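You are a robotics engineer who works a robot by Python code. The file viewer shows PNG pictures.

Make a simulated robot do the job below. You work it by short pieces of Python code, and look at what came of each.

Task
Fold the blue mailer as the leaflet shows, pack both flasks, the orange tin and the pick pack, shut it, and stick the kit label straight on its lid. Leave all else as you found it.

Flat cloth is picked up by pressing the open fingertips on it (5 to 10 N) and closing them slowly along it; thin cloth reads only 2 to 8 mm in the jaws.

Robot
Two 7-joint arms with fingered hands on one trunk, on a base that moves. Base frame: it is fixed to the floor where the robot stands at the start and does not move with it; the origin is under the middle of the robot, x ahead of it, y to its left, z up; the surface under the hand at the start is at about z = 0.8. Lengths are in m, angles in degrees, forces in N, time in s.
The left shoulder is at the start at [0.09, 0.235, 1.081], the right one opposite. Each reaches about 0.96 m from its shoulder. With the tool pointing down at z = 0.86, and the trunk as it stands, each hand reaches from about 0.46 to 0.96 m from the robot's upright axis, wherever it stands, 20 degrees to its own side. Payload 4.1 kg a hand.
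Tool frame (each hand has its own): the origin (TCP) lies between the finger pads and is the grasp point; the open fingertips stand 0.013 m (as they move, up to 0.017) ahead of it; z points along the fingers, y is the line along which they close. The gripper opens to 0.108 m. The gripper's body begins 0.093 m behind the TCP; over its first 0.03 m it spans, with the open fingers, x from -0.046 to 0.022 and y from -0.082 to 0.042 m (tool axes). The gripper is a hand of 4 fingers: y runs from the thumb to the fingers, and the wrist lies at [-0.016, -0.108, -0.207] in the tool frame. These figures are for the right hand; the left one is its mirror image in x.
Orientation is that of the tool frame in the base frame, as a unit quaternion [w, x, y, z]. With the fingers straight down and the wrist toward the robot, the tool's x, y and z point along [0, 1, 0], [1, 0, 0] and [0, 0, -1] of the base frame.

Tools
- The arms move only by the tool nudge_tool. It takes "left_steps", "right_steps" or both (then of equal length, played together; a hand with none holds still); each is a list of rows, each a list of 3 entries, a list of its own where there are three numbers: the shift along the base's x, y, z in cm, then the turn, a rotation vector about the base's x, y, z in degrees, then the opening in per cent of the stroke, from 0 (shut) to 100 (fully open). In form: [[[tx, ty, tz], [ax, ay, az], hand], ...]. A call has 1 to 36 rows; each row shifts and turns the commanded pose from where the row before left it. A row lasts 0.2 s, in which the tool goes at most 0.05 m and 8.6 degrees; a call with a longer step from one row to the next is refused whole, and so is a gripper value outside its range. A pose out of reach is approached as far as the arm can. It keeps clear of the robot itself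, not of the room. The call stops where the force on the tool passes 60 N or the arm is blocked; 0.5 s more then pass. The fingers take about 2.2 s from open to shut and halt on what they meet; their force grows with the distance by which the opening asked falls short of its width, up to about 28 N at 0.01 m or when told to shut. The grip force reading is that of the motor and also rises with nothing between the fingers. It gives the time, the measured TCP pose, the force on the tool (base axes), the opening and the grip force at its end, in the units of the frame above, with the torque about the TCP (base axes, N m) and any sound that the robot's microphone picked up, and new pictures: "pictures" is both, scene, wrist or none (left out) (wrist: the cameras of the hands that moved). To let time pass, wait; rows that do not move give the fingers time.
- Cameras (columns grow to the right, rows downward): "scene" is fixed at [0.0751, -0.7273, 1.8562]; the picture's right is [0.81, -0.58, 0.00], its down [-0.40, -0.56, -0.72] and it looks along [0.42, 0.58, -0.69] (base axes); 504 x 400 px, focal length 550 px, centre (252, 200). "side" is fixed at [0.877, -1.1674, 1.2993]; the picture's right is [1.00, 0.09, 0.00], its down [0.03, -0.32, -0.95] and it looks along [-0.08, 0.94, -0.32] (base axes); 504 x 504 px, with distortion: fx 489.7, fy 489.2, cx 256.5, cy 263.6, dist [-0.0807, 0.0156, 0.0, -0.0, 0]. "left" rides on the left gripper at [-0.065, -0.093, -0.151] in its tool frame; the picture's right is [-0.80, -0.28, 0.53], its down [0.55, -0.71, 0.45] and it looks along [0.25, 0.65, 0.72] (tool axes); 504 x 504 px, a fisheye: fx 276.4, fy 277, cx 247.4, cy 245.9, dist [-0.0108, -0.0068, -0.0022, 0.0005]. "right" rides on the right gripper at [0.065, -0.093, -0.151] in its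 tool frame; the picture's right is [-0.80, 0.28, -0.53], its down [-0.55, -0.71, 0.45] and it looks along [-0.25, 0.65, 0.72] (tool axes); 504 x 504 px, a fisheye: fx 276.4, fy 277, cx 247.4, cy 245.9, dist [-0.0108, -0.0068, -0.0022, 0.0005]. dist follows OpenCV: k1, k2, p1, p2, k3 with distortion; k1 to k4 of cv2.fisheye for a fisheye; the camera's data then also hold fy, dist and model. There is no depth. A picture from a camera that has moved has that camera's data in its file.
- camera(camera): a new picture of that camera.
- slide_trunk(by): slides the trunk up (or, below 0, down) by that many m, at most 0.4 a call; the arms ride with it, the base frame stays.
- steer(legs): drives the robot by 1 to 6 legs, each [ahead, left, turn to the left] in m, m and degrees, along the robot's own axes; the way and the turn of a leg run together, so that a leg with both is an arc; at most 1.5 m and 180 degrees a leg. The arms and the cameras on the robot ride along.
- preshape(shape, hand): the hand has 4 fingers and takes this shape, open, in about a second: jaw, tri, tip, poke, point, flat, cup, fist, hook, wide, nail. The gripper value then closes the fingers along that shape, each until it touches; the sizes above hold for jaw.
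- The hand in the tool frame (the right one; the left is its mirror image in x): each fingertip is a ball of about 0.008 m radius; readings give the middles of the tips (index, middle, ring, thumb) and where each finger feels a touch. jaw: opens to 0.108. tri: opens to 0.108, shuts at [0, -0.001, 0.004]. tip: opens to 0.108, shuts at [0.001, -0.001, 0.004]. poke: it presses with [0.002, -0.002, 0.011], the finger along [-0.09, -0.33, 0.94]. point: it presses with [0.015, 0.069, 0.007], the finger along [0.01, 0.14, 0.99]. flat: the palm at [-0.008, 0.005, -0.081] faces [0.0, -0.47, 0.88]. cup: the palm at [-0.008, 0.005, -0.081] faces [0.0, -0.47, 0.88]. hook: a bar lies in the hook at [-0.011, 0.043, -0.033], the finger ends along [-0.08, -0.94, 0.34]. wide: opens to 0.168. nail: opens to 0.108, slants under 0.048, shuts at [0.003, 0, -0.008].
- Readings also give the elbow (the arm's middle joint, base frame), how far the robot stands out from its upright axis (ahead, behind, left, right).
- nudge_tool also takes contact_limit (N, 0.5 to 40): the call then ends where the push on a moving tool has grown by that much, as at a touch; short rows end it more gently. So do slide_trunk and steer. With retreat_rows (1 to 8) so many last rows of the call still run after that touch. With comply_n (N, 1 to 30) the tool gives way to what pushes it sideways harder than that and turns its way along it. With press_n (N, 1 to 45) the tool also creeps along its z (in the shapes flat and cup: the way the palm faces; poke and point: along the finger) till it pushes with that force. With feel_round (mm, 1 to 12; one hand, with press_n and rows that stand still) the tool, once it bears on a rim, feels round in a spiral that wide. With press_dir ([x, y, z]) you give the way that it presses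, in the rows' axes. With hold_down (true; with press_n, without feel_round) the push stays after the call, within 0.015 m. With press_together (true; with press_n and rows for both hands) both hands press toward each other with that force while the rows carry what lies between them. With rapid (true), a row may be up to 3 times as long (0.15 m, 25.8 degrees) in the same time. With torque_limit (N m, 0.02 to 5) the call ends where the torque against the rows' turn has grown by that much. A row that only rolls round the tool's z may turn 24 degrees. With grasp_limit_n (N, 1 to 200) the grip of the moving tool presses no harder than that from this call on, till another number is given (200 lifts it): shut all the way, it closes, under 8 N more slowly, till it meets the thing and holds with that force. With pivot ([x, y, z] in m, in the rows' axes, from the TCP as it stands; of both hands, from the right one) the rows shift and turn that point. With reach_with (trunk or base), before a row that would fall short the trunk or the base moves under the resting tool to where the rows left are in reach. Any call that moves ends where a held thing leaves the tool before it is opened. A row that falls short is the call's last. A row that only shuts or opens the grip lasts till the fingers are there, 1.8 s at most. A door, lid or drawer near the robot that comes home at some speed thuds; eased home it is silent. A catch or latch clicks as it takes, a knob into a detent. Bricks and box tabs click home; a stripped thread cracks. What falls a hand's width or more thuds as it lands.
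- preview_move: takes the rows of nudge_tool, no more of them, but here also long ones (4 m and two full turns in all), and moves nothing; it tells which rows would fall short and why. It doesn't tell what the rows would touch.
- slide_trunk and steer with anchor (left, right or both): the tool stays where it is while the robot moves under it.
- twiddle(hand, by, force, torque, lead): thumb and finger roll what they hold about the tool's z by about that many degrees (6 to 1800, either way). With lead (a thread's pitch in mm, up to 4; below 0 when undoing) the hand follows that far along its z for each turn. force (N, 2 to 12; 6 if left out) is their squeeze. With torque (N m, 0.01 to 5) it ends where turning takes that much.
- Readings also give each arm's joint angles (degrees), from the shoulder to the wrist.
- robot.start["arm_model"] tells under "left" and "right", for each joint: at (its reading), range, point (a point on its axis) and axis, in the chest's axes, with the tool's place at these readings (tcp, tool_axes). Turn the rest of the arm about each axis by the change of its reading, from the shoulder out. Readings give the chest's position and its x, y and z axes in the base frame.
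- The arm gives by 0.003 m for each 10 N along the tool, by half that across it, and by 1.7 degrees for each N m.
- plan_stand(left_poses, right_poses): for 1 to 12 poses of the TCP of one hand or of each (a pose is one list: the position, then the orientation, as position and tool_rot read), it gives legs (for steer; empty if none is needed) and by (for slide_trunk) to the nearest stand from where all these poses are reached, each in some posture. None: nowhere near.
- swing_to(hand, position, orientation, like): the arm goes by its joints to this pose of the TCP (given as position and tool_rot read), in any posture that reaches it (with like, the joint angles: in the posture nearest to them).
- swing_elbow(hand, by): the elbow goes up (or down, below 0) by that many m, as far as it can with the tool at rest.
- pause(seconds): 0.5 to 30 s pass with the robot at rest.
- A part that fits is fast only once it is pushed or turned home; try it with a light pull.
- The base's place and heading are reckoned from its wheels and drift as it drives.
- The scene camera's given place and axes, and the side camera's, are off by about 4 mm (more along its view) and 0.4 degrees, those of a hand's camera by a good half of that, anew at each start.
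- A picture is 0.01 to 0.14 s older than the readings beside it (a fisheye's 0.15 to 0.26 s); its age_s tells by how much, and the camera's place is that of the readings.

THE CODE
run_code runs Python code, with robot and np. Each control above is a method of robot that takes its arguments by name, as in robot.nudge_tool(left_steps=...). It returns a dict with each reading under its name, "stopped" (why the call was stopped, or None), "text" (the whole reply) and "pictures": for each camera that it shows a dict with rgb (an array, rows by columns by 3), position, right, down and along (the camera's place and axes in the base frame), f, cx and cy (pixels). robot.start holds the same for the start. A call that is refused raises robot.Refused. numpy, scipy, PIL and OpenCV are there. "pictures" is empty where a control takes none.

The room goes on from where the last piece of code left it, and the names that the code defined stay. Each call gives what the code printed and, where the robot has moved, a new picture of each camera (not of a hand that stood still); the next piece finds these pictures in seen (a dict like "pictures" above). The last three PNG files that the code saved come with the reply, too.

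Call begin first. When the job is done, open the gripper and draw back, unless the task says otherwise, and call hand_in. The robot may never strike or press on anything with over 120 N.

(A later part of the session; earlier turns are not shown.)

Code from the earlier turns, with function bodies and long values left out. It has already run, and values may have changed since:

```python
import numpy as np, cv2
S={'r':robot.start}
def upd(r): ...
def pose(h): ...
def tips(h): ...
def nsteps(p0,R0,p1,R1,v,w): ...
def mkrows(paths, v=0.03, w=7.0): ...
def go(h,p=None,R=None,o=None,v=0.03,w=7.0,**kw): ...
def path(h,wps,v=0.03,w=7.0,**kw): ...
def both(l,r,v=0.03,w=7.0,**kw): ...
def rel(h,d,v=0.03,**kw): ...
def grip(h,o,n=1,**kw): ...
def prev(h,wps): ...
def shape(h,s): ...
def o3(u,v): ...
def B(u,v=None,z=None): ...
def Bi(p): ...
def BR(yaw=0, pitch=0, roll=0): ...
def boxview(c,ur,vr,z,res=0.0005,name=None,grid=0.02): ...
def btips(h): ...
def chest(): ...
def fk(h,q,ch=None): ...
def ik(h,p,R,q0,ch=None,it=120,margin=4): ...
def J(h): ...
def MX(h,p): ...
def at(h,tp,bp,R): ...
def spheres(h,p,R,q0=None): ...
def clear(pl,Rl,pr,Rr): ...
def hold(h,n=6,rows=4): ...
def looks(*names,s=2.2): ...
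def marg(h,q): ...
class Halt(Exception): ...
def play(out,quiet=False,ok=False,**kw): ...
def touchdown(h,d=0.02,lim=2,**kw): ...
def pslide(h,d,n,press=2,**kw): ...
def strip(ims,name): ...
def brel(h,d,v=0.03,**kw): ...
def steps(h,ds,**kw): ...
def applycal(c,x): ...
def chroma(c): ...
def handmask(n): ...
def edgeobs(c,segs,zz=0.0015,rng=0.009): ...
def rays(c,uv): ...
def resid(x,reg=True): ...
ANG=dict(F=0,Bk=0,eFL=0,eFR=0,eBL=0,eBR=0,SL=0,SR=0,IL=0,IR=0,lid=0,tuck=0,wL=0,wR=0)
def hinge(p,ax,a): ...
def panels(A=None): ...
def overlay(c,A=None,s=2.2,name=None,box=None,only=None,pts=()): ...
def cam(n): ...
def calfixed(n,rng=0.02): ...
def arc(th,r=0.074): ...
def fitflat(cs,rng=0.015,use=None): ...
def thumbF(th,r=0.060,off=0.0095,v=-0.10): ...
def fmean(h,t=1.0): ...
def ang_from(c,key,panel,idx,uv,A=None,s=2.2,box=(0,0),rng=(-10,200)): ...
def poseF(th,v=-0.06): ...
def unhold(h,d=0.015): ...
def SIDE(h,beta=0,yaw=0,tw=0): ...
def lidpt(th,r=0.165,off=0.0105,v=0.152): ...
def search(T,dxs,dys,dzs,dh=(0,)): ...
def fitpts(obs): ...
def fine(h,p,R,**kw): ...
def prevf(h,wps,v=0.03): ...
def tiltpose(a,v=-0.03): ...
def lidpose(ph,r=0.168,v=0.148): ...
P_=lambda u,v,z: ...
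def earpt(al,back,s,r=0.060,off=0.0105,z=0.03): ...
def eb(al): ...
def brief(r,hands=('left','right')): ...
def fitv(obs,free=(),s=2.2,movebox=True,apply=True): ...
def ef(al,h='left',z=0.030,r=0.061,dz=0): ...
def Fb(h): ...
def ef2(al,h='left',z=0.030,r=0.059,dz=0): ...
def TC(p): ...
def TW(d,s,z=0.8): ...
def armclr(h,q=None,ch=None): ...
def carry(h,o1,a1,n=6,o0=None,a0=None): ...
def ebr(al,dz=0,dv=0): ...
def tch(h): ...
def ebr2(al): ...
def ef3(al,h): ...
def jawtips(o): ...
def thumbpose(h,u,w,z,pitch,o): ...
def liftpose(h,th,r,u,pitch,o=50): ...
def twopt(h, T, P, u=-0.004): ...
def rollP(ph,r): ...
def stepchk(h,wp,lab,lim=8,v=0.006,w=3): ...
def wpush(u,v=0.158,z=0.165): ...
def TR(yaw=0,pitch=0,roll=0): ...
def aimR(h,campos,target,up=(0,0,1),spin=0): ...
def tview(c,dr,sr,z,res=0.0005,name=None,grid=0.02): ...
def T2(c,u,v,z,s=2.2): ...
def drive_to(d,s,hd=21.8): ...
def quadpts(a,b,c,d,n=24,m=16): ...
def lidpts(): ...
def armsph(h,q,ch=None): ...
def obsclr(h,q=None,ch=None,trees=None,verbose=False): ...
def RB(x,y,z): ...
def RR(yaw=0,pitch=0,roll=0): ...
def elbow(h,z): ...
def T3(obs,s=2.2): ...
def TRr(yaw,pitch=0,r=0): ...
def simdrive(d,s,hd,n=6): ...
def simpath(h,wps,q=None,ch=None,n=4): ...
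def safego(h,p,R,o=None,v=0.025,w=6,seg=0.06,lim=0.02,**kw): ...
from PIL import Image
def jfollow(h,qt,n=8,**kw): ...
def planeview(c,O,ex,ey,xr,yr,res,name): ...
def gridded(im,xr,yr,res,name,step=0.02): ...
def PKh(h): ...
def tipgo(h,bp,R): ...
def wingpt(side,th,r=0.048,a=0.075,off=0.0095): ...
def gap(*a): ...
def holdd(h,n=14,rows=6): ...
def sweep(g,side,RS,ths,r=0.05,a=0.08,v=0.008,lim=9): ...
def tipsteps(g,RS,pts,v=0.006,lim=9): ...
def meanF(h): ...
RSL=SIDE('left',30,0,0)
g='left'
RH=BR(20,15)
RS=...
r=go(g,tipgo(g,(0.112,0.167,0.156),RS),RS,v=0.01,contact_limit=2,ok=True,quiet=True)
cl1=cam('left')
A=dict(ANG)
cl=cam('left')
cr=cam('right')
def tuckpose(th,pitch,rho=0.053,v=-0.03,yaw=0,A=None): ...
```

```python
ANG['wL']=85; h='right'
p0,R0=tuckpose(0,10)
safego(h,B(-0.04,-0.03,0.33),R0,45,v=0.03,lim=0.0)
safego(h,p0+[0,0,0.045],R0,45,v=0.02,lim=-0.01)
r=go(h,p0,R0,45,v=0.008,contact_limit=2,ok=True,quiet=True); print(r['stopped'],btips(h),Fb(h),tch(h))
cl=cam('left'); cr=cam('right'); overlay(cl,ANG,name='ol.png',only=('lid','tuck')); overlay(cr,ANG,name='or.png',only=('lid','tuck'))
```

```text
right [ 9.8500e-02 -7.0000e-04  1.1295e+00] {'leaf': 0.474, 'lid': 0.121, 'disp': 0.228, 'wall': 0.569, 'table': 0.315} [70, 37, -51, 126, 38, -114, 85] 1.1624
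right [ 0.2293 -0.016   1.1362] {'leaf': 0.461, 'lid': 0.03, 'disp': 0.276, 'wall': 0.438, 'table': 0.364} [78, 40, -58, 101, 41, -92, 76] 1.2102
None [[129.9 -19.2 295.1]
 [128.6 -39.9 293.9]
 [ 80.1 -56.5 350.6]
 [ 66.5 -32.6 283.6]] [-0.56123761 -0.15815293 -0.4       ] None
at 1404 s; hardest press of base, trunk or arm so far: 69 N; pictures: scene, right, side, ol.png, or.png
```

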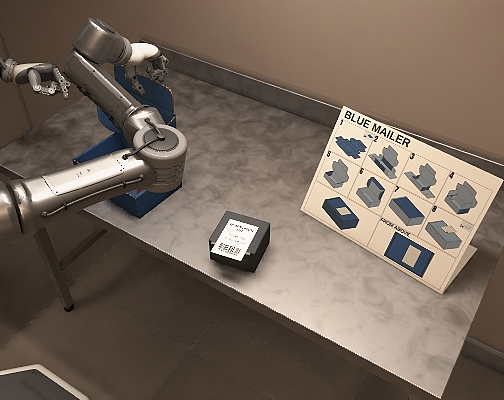

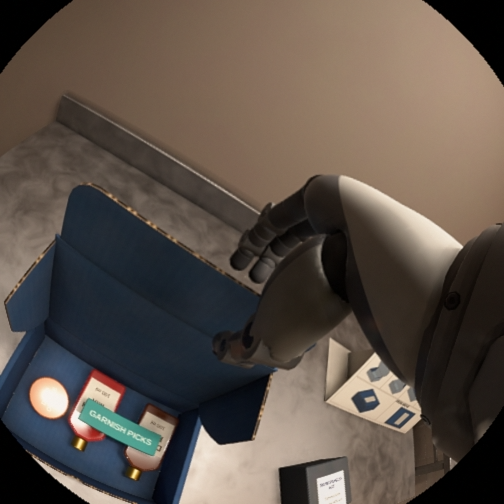

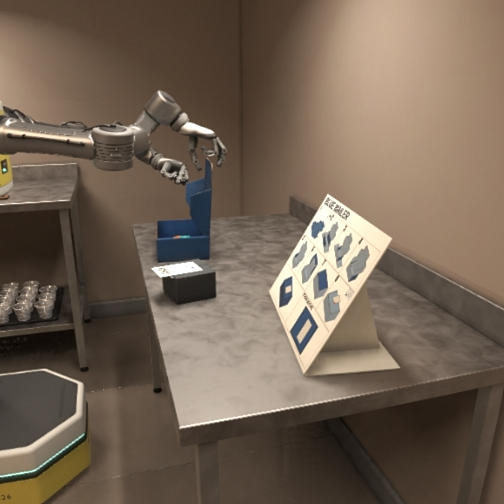

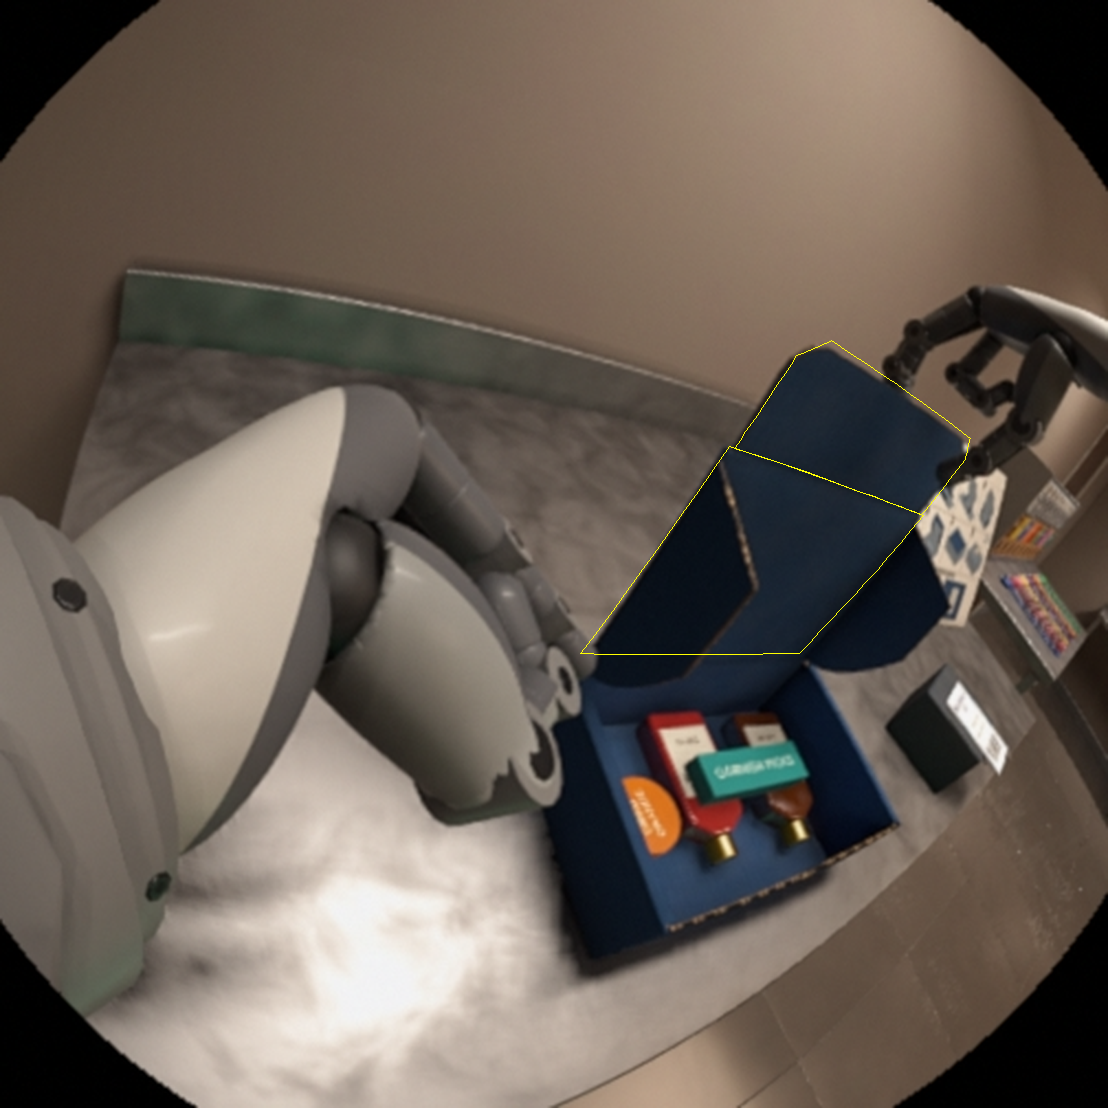

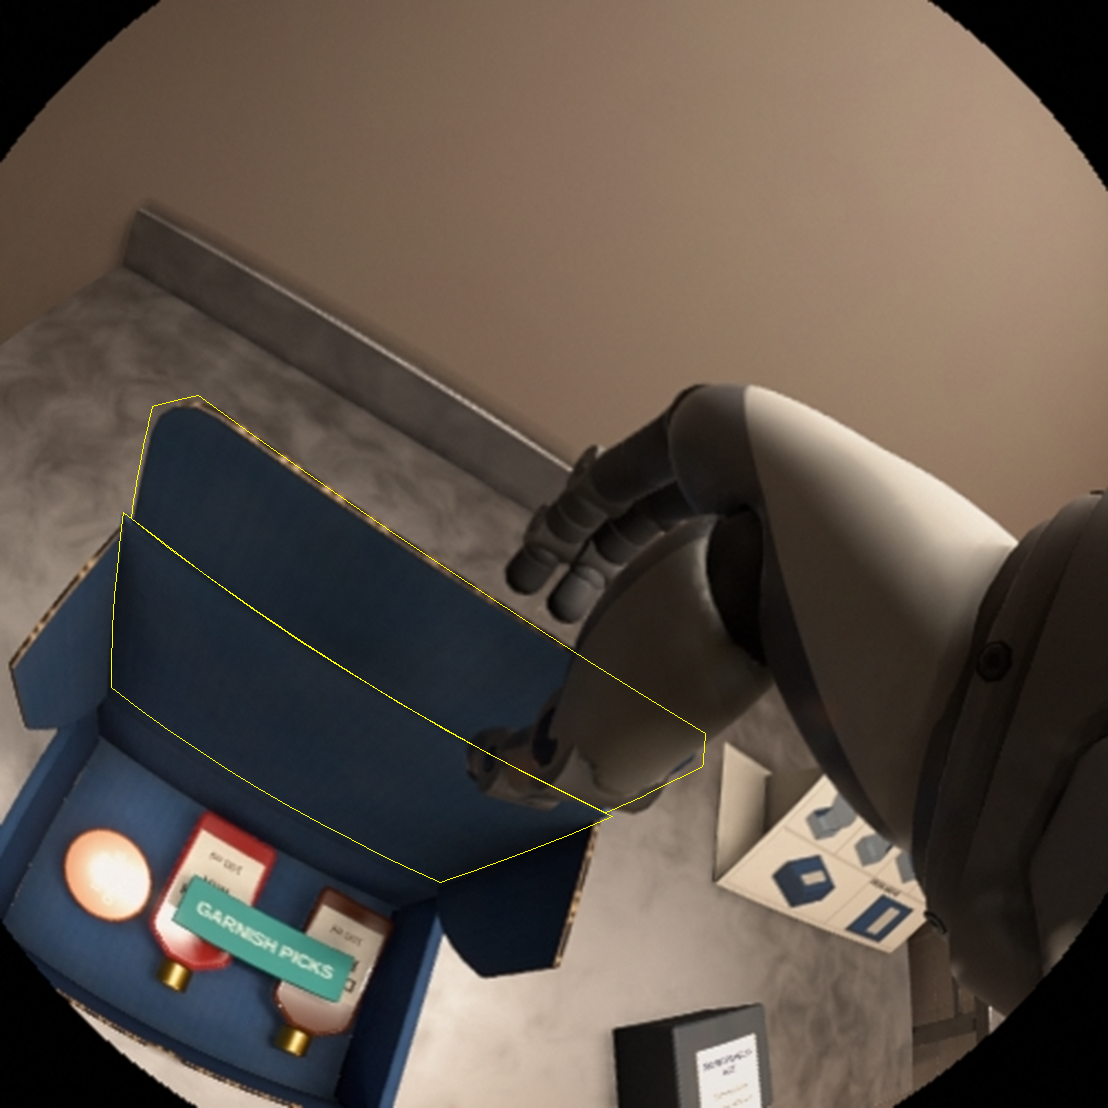

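```python
dz=np.array([0,0,-0.003])
go(h,p0+dz,R0,45,v=0.003,quiet=True)
grip(h,10,1,grasp_limit_n=22); grip(h,0,2,grasp_limit_n=22)
def tstep(th,pi,**kw):
    p,R=tuckpose(th,pi,**kw); r=go(h,p+dz,R,v=0.008,w=4,quiet=True,ok=True)
    print(th,r['stopped'],btips(h)[[0,3]].tolist(),np.round(Fb(h),1),S['r']['right_opening'],tch(h))
    if r['stopped'] or np.linalg.norm(Fb(h))>16: raise Halt('x')
for th,pi in ((15,18),(30,28),(45,39)): tstep(th,pi)
cl=cam('left'); A=dict(ANG); A['tuck']=45; overlay(cl,A,name='ol.png')
```

```text
t=1405.9 | r box=[94.9, -29.7, 289.9] F=[-0.4, -0.3, 0.2] op=0.0113 g=0.0
    left_mean force: [0.07, -0.01, 0.05]
    right_mean force: [-0.04, 0.14, -0.25]
    hardest press of base, trunk or arm so far: 69 N
    stops so far: 1
t=1407.2 | r box=[94.9, -30.1, 289.3] F=[-0.4, -0.3, 0.2] op=0.0002 g=21.7
    left_mean force: [0.04, 0.05, 0.29]
    right_mean force: [0.11, -0.35, 0.13]
    right_touch: [[0.0101, 0.0014, 0.0029], [-0.0056, 0.0015, 0.0033], -, [0.0012, -0.0008, 0.0052]]
    hardest press of base, trunk or arm so far: 69 N
    stops so far: 1
15 None [[91.0, -21.3, 286.4], [78.0, -29.9, 283.6]] [-0.8 -1.   1.9] 0.0002 [[0.0081, 0.0032, 0.0025], [-0.011, 0.0038, 0.0032], None, [0.0006, -0.001, 0.0055]]
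30 None [[74.1, -20.8, 288.3], [62.4, -26.4, 281.9]] [-0.7 -2.   4.7] 0.0002 [[0.0079, 0.0023, 0.0031], [-0.0108, 0.0033, 0.0032], None, [0.0024, -0.0014, 0.0051]]
45 None [[67.1, -19.4, 283.3], [55.9, -28.1, 277.9]] [-2.1 -2.4 17.4] 0.001 [[0.0102, 0.0053, 0.0033], [-0.0155, 0.0062, 0.0032], None, [0.0023, 0.0017, 0.0028]]
Traceback (most recent call last):
  File "code220", line 8, in <module>
    for th,pi in ((15,18),(30,28),(45,39)): tstep(th,pi)
                                            ~~~~~^^^^^^^
  File "code220", line 7, in tstep
    if r['stopped'] or np.linalg.norm(Fb(h))>16: raise Halt('x')
                                                 ^^^^^^^^^^^^^^^
Halt: x
at 1411 s; hardest press of base, trunk or arm so far: 69 N; pictures: scene, right, side
```

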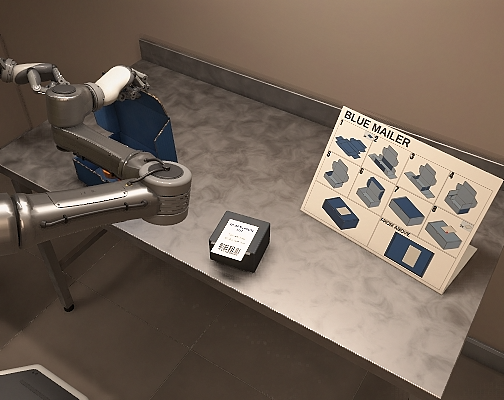

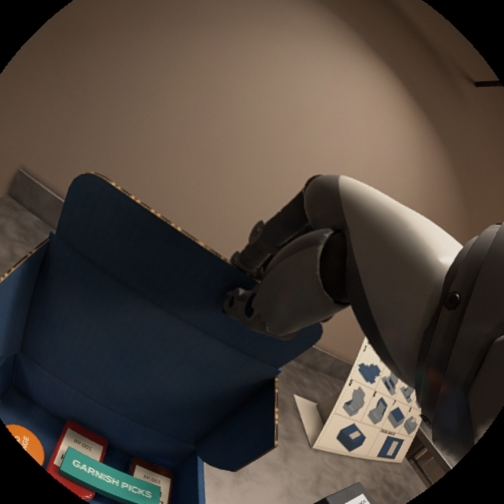

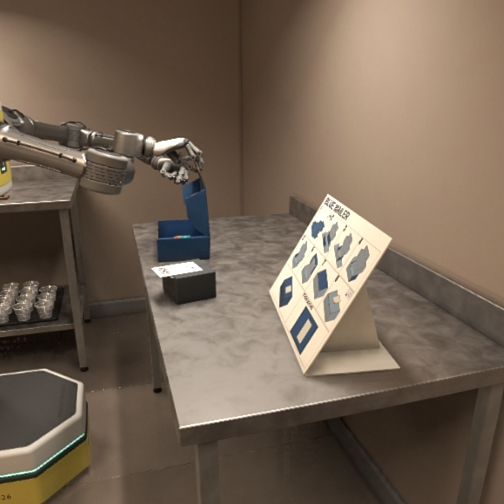

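```python
cl=cam('left'); cr=cam('right'); A=dict(ANG); A['tuck']=15; A['lid']=14; overlay(cl,A,name='ol.png'); 
cs=cam('side'); Image.fromarray(cs['rgb'][120:280,130:260]).resize((780,960),Image.LANCZOS).save('s.png')
print(Bi(pose(h)[0]), Bi(tuckpose(45,39)[0]+dz), S['r']['right_fingertips'])
```

```text
[ 0.05622888 -0.02943293  0.2811    ] [ 0.05644819 -0.03        0.2746696 ] [[0.0101, 0.0097, 0.0053], [-0.0152, 0.0094, 0.0044], [-0.0271, -0.0045, -0.0714], [0.0013, -0.0023, 0.0022]]
at 1411 s; hardest press of base, trunk or arm so far: 69 N; pictures: ol.png, s.png
```

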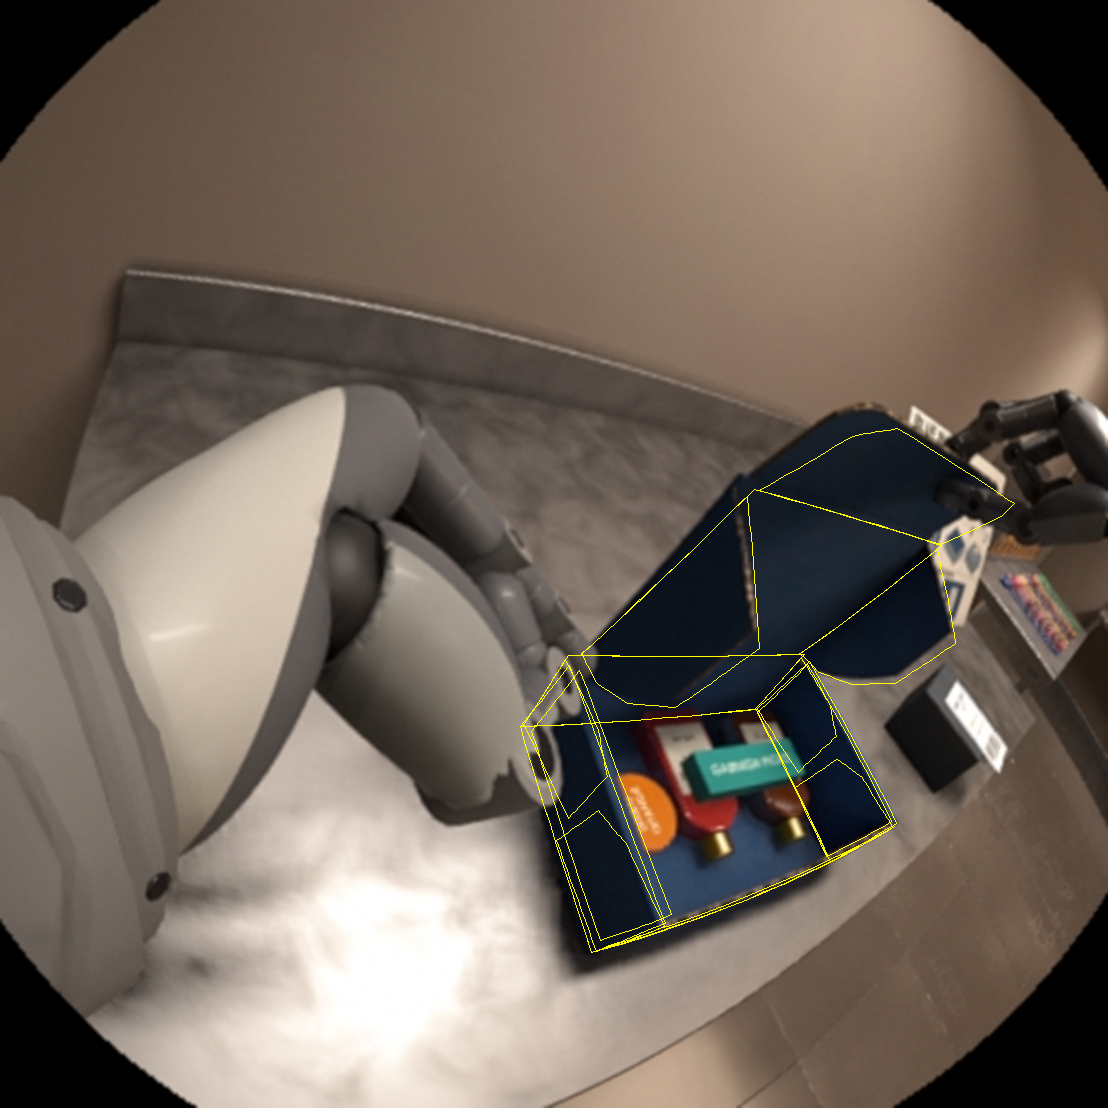

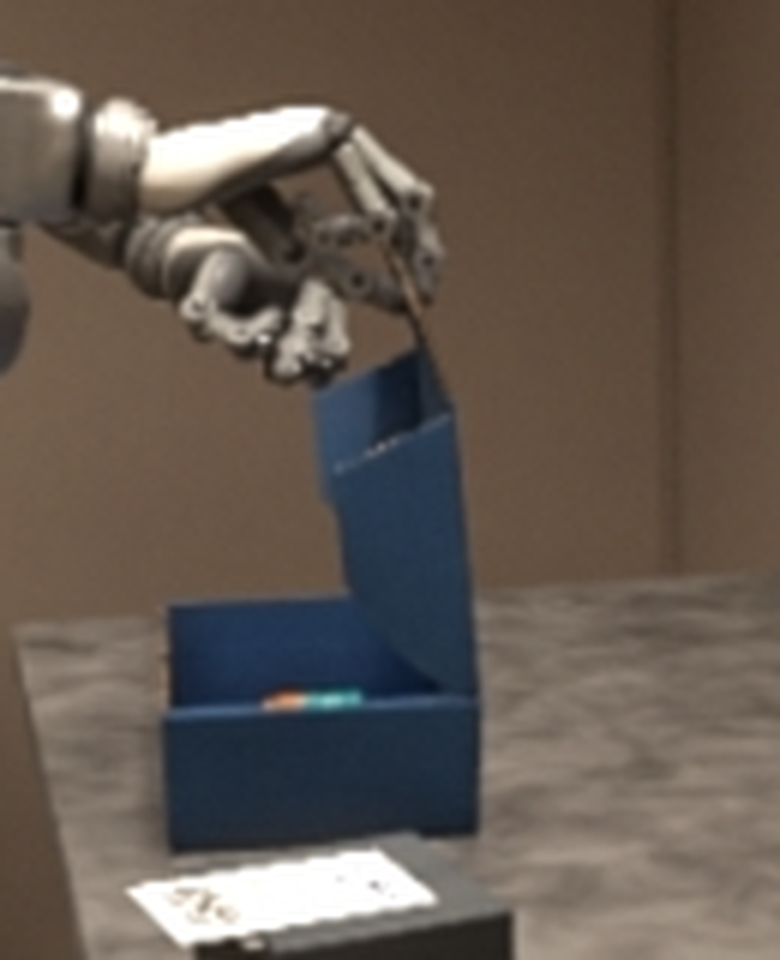

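```python
def tstep(th,pi,lim=26,**kw):
    p,R=tuckpose(th,pi,**kw); r=go(h,p+dz,R,v=0.004,w=3,quiet=True,ok=True)
    print(th,r['stopped'],btips(h)[[0,3]].tolist(),np.round(Fb(h),1),S['r']['right_opening'],tch(h))
    if r['stopped'] or np.linalg.norm(Fb(h))>lim: raise Halt('x')
for th,pi in ((50,41),(56,44)): tstep(th,pi)
cs=cam('side'); Image.fromarray(cs['rgb'][120:280,130:260]).resize((780,960),Image.LANCZOS).save('s.png')
```

```text
50 None [[64.2, -20.0, 278.7], [52.4, -27.5, 275.5]] [-2.2 -0.3 24.2] 0.001 [[0.0101, 0.0088, 0.0043], [-0.0127, 0.0082, 0.0048], None, [0.0031, 0.0069, 0.001]]
56 None [[63.8, -19.6, 267.0], [51.3, -27.6, 259.9]] [-0.5  0.2 11.9] 0.0017 [[0.0095, 0.007, 0.006], [-0.017, 0.0065, 0.007], None, [0.0022, 0.0029, 0.0009]]
at 1413 s; hardest press of base, trunk or arm so far: 69 N; pictures: scene, right, side, s.png
```

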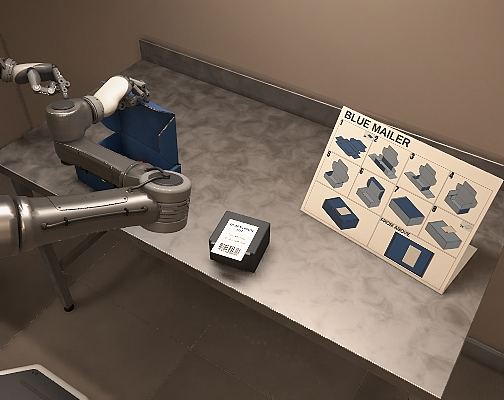

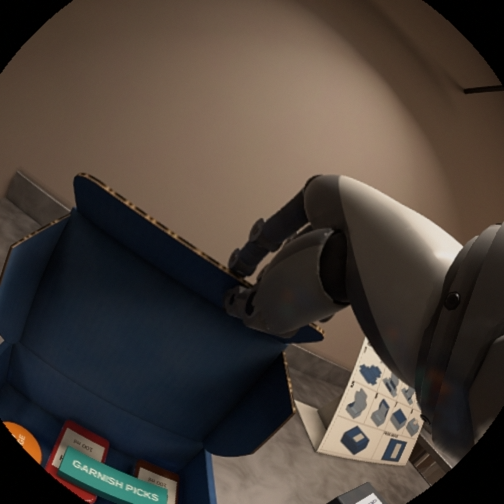

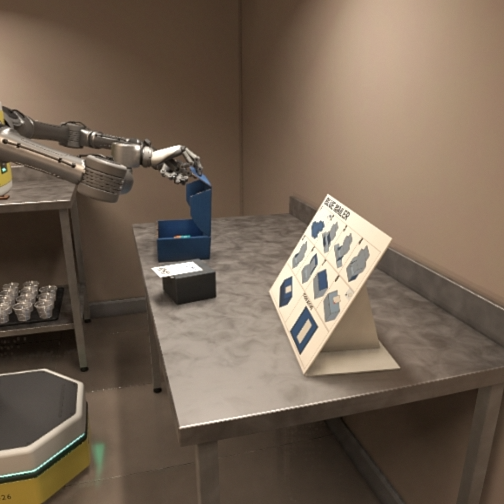

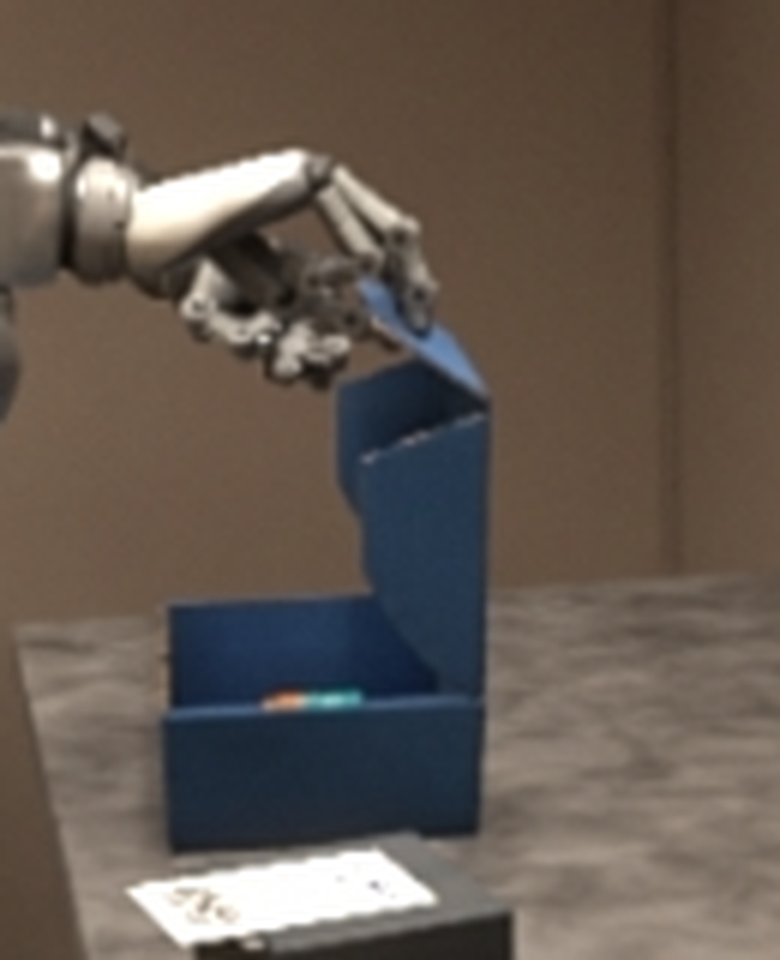

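```python
for th,pi in ((66,53),(77,63),(88,73)): tstep(th,pi,lim=18,rho=0.05)
cs=cam('side'); Image.fromarray(cs['rgb'][120:280,130:260]).resize((780,960),Image.LANCZOS).save('s.png')
cl=cam('left'); A=dict(ANG); A['tuck']=88; A['lid']=3; overlay(cl,A,name='ol.png',only=('lid','tuck','wL','wR'))
print(armclr(h),J(h))
```

```text
66 None [[58.8, -19.5, 262.1], [47.6, -28.2, 252.8]] [-1.2 -1.1 10.3] 0.0 [[0.0108, 0.0067, 0.0051], [-0.0078, 0.007, 0.0068], None, [0.0023, 0.0033, 0.0008]]
77 None [[52.5, -19.4, 252.6], [43.2, -28.0, 241.4]] [-1.4  3.4  8.5] 0.0 [[0.0098, 0.0086, 0.0061], [-0.0074, 0.0077, 0.007], None, [0.0018, 0.004, 0.001]]
88 None [[50.1, -18.5, 249.0], [41.9, -27.7, 237.4]] [-0.7  1.9  6.3] 0.0 [[0.0113, 0.0082, 0.0059], [-0.0108, 0.0086, 0.0071], None, [0.0021, 0.0054, -0.0002]]
0.1519525509988849 [ 57.5  36.4 -87.   99.6 -48.5 -92.8 109.8]
at 1417 s; hardest press of base, trunk or arm so far: 69 N; pictures: scene, right, side, s.png, ol.png
```

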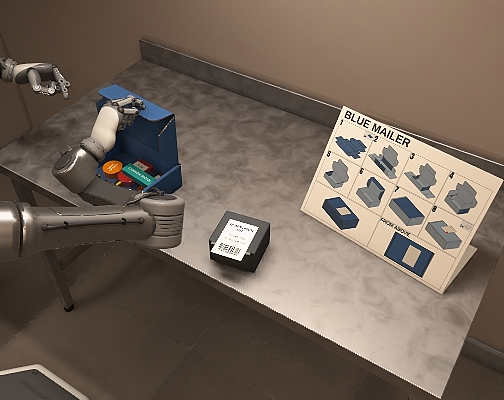

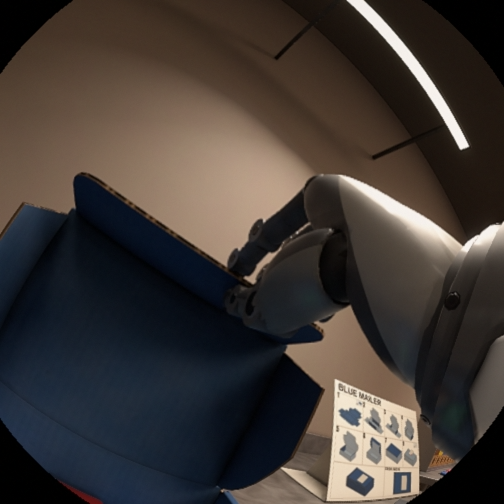

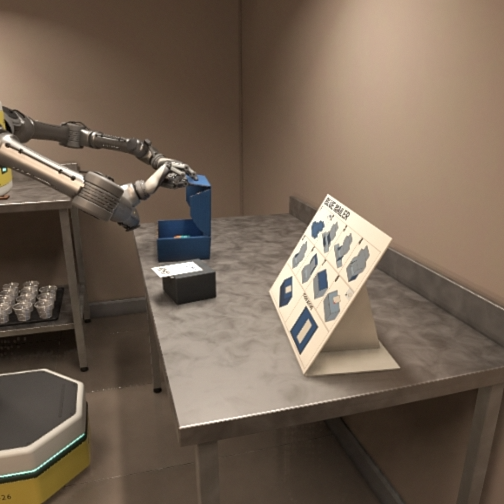

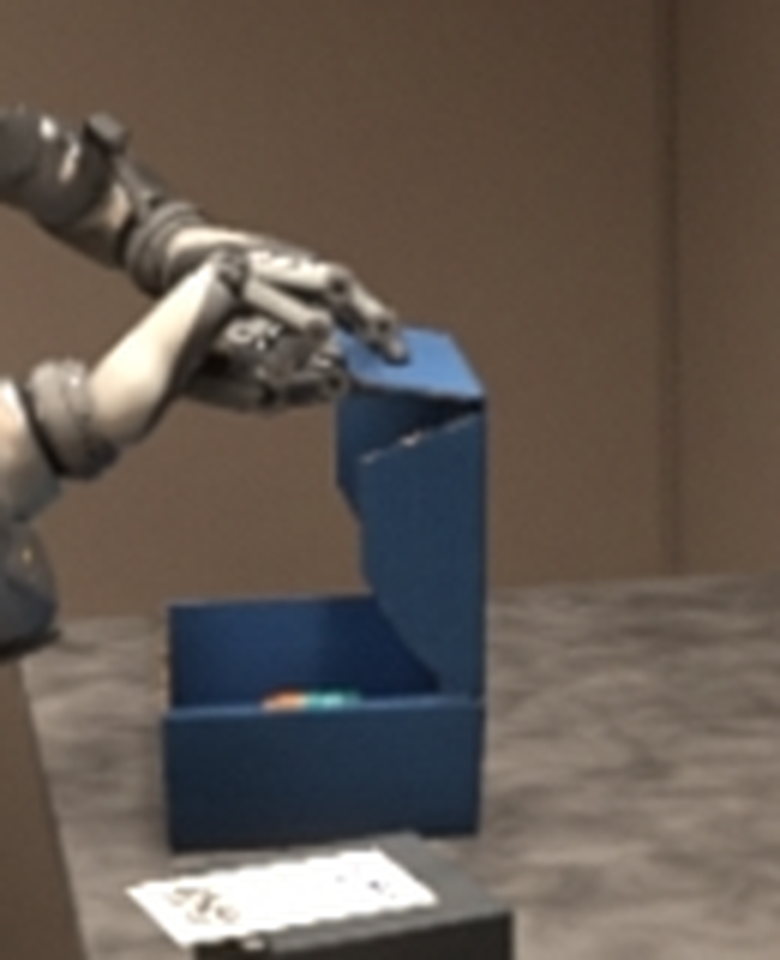

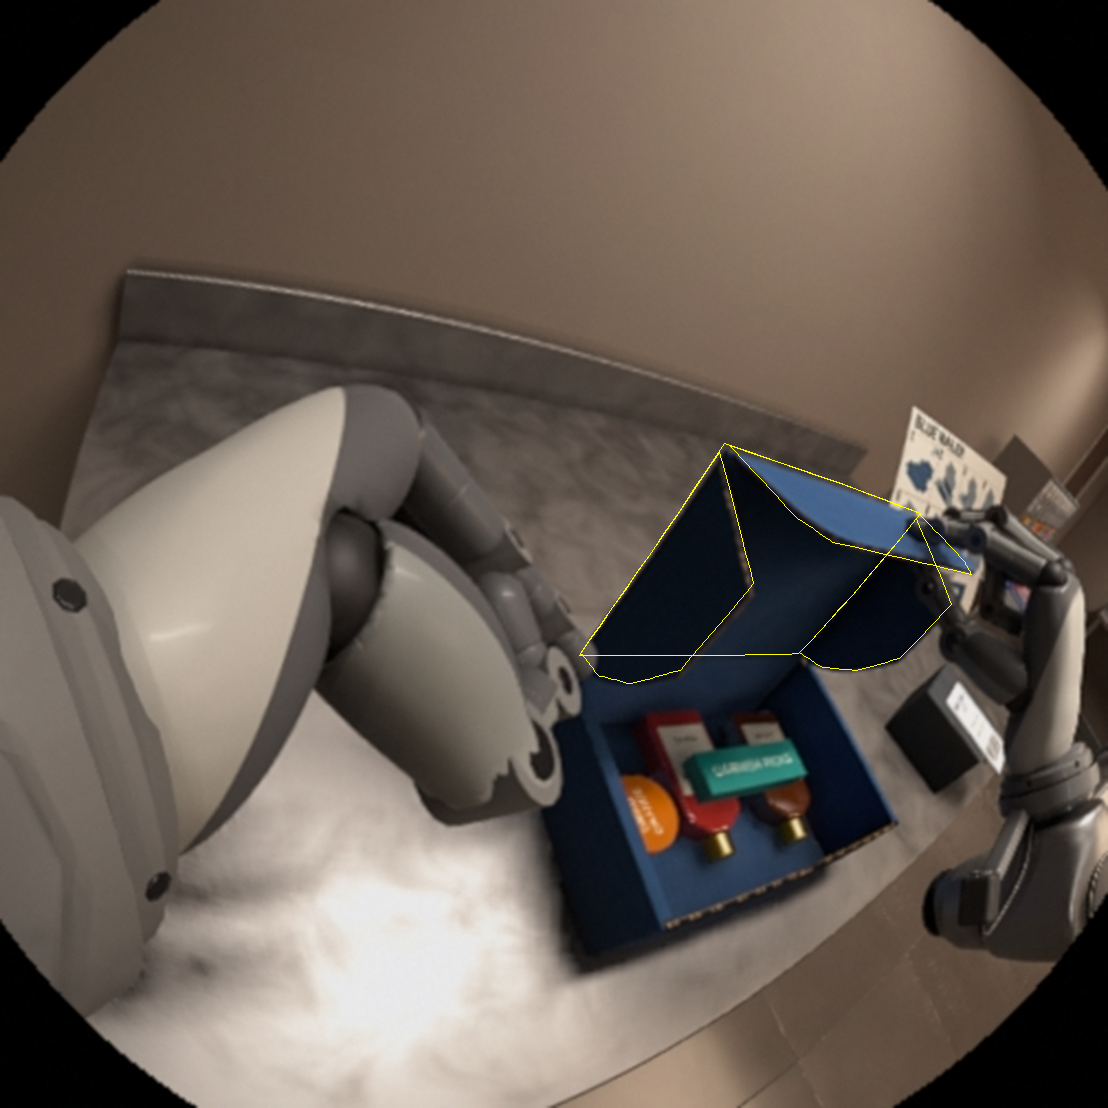

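```python
upd(robot.pause(seconds=1.5))
tstep(76,70,lim=18,rho=0.05)
grip(h,35,2)
p,R=pose(h)
r=go(h,p-R[:,2]*0.05+[0,0,0.008],R,v=0.01,contact_limit=2.5,ok=True,quiet=True); print(r['stopped'],btips(h)[[0,3]].tolist(),Fb(h),tch(h))
upd(robot.pause(seconds=1))
cs=cam('side'); Image.fromarray(cs['rgb'][120:280,130:260]).resize((780,960),Image.LANCZOS).save('s.png')
cl=cam('left'); A=dict(ANG); A['tuck']=56; A['lid']=4; overlay(cl,A,name='ol.png',only=('lid','tuck','wL','wR'))
```

```text
76 None [[52.4, -20.2, 255.9], [44.0, -28.3, 245.9]] [0.5 1.3 4.4] 0.0 [[0.0113, 0.0081, 0.0059], [-0.011, 0.0082, 0.0063], None, [0.003, 0.0044, 0.0013]]
t=1421.8 | r box=[44.4, -31.0, 247.2] F=[-0.2, -0.0, 1.4] op=0.0362 g=0.1
    left_mean force: [0.19, 0.1, -0.16]
    right_mean force: [-0.05, -0.03, 1.53]
    right_touch: [[0.0087, 0.0197, 0.0035], [-0.0098, 0.0209, 0.0011], -, -]
    hardest press of base, trunk or arm so far: 69 N
    stops so far: 1
None [[11.2, -23.8, 292.4], [-8.5, -33.9, 242.7]] [-0.25464254  0.58750079  0.3       ] None
at 1425 s; hardest press of base, trunk or arm so far: 69 N; pictures: scene, right, side, s.png, ol.png
```

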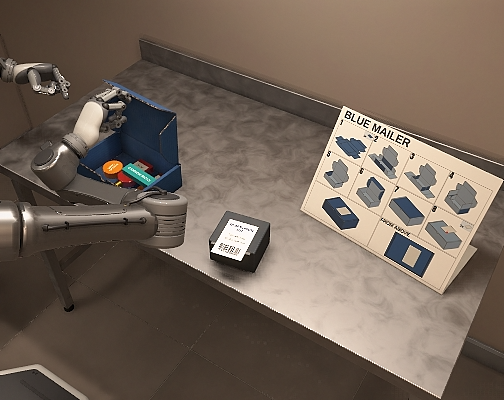

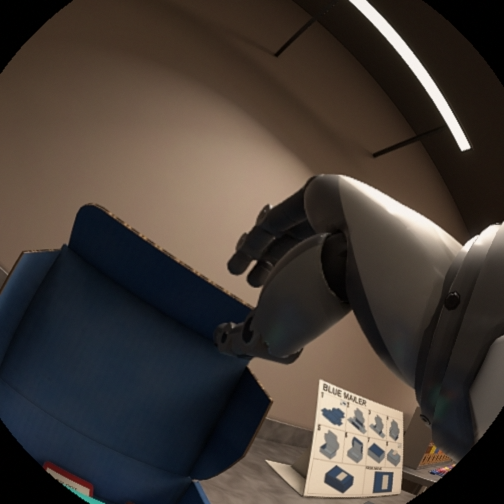

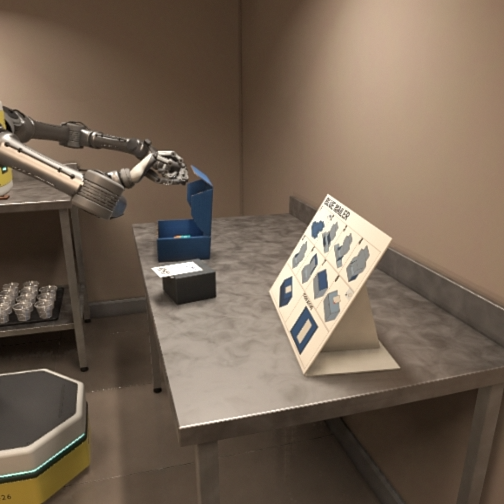

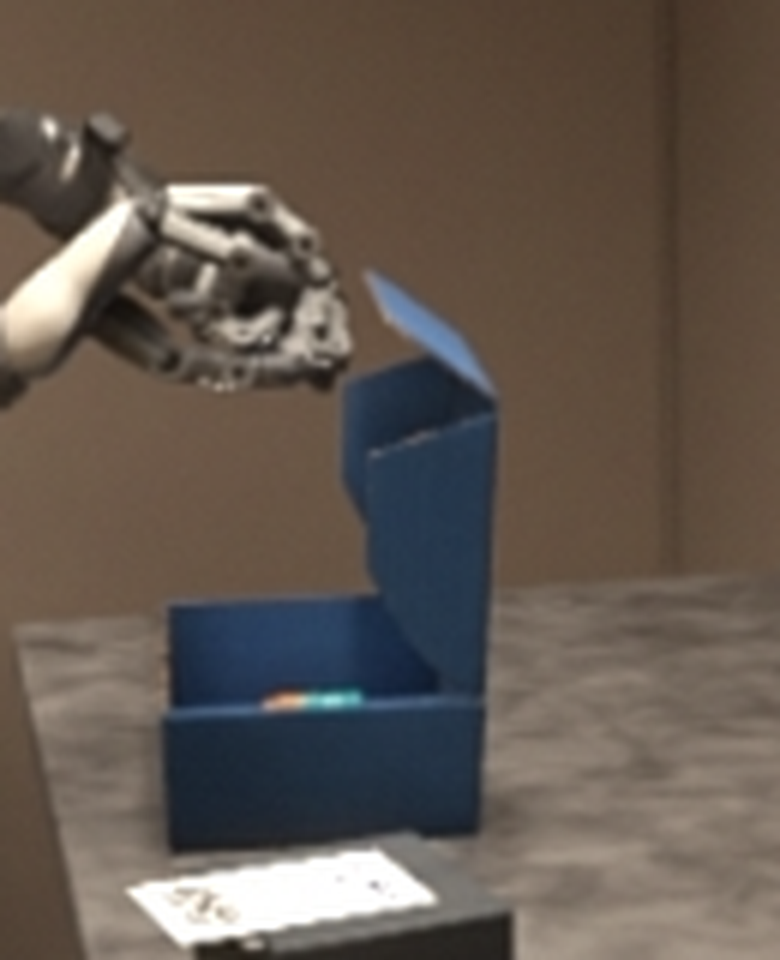

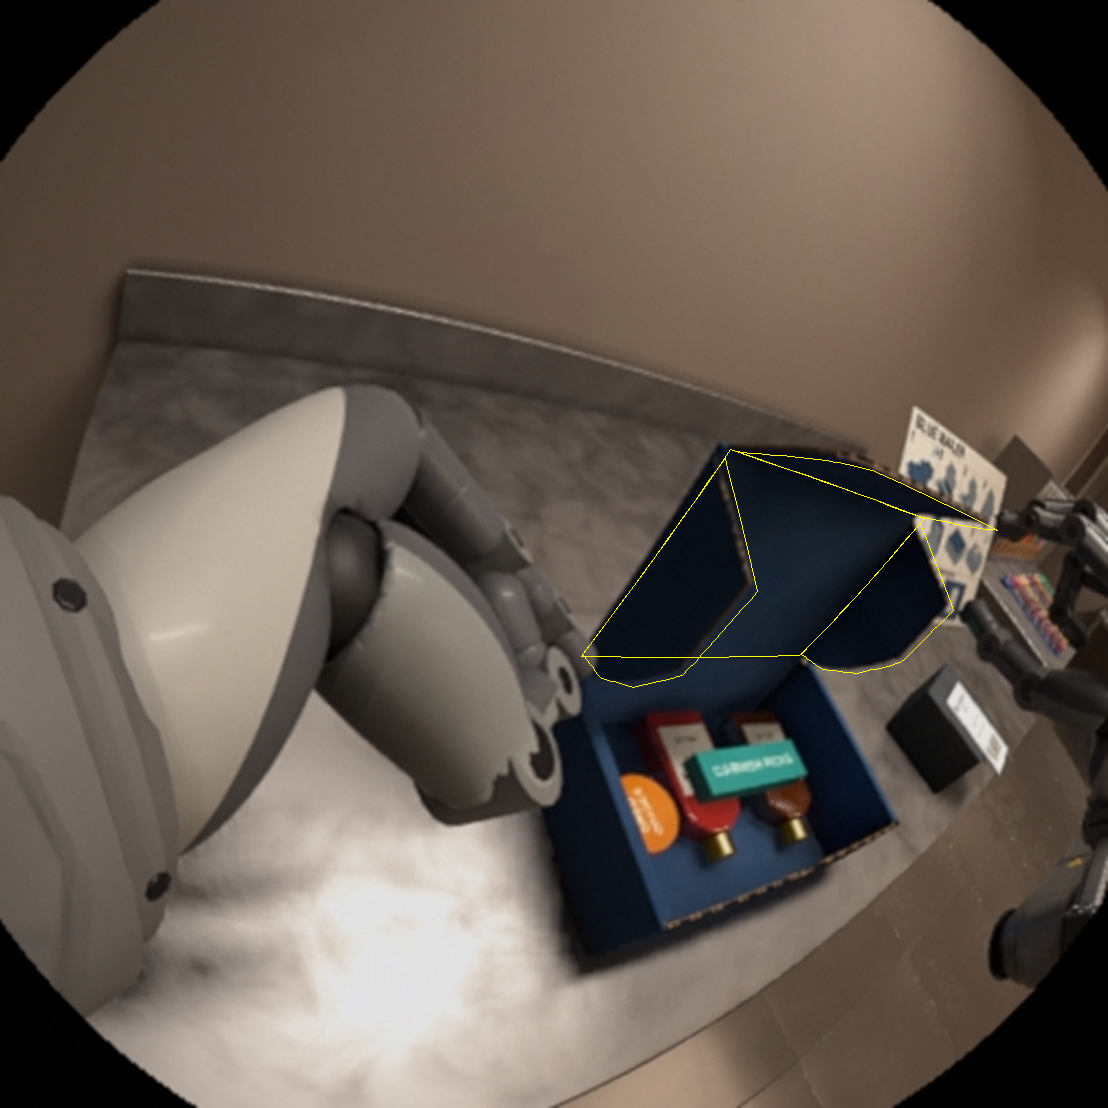

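```python
ANG['tuck']=53; ANG['lid']=2
safego('right',B(-0.05,-0.10,0.24),BR(0,40),v=0.025,lim=0.0)
Rv=BR(0,15)
safego('right',B(-0.0,-0.181,0.14),Rv,0,v=0.025,lim=0.0)
safego('left',B(-0.0,0.181,0.14),Rv,v=0.025,lim=0.0)
cl=cam('left'); cr=cam('right')
for c,nm,sg in ((cl,'wl.png',1),(cr,'wr.png',-1)):
    print(Bi(np.array(c['position'])))
    xr=(-sg*0.114-0.05,-sg*0.114+0.05)
    im=planeview(c,B(0.05,0,0),B(0,-1,0)-B(0,0,0),np.array([0,0,1.]),xr,(0.04,0.26),0.0002,None); im=np.clip(im.astype(float)*2.0,0,255).astype(np.uint8); gridded(im,xr,(0.04,0.26),0.0002,nm,0.01)
```

```text
right [ 0.0805 -0.0695  1.0387] {'leaf': 0.478, 'lid': 0.083, 'disp': 0.196, 'wall': 0.619, 'table': 0.272} [53, 48, -76, 134, -16, -100, 93] 1.0863
right [ 0.1177 -0.1542  0.9411] {'leaf': 0.346, 'lid': 0.042, 'disp': 0.139, 'wall': 0.554, 'table': 0.263} [50, 60, -70, 125, 14, -78, 91] 1.1195
left [0.1596 0.2057 0.9407] {'leaf': 0.656, 'lid': 0.043, 'disp': 0.451, 'wall': 0.509, 'table': 0.232} [57, 53, -73, 117, 17, -68, 83] 1.1205
[-0.1291036   0.11913478  0.2644657 ]
[-0.12972775 -0.11770377  0.2632339 ]
at 1435 s; hardest press of base, trunk or arm so far: 69 N; pictures: scene, right, left, side, wl.png, wr.png
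```

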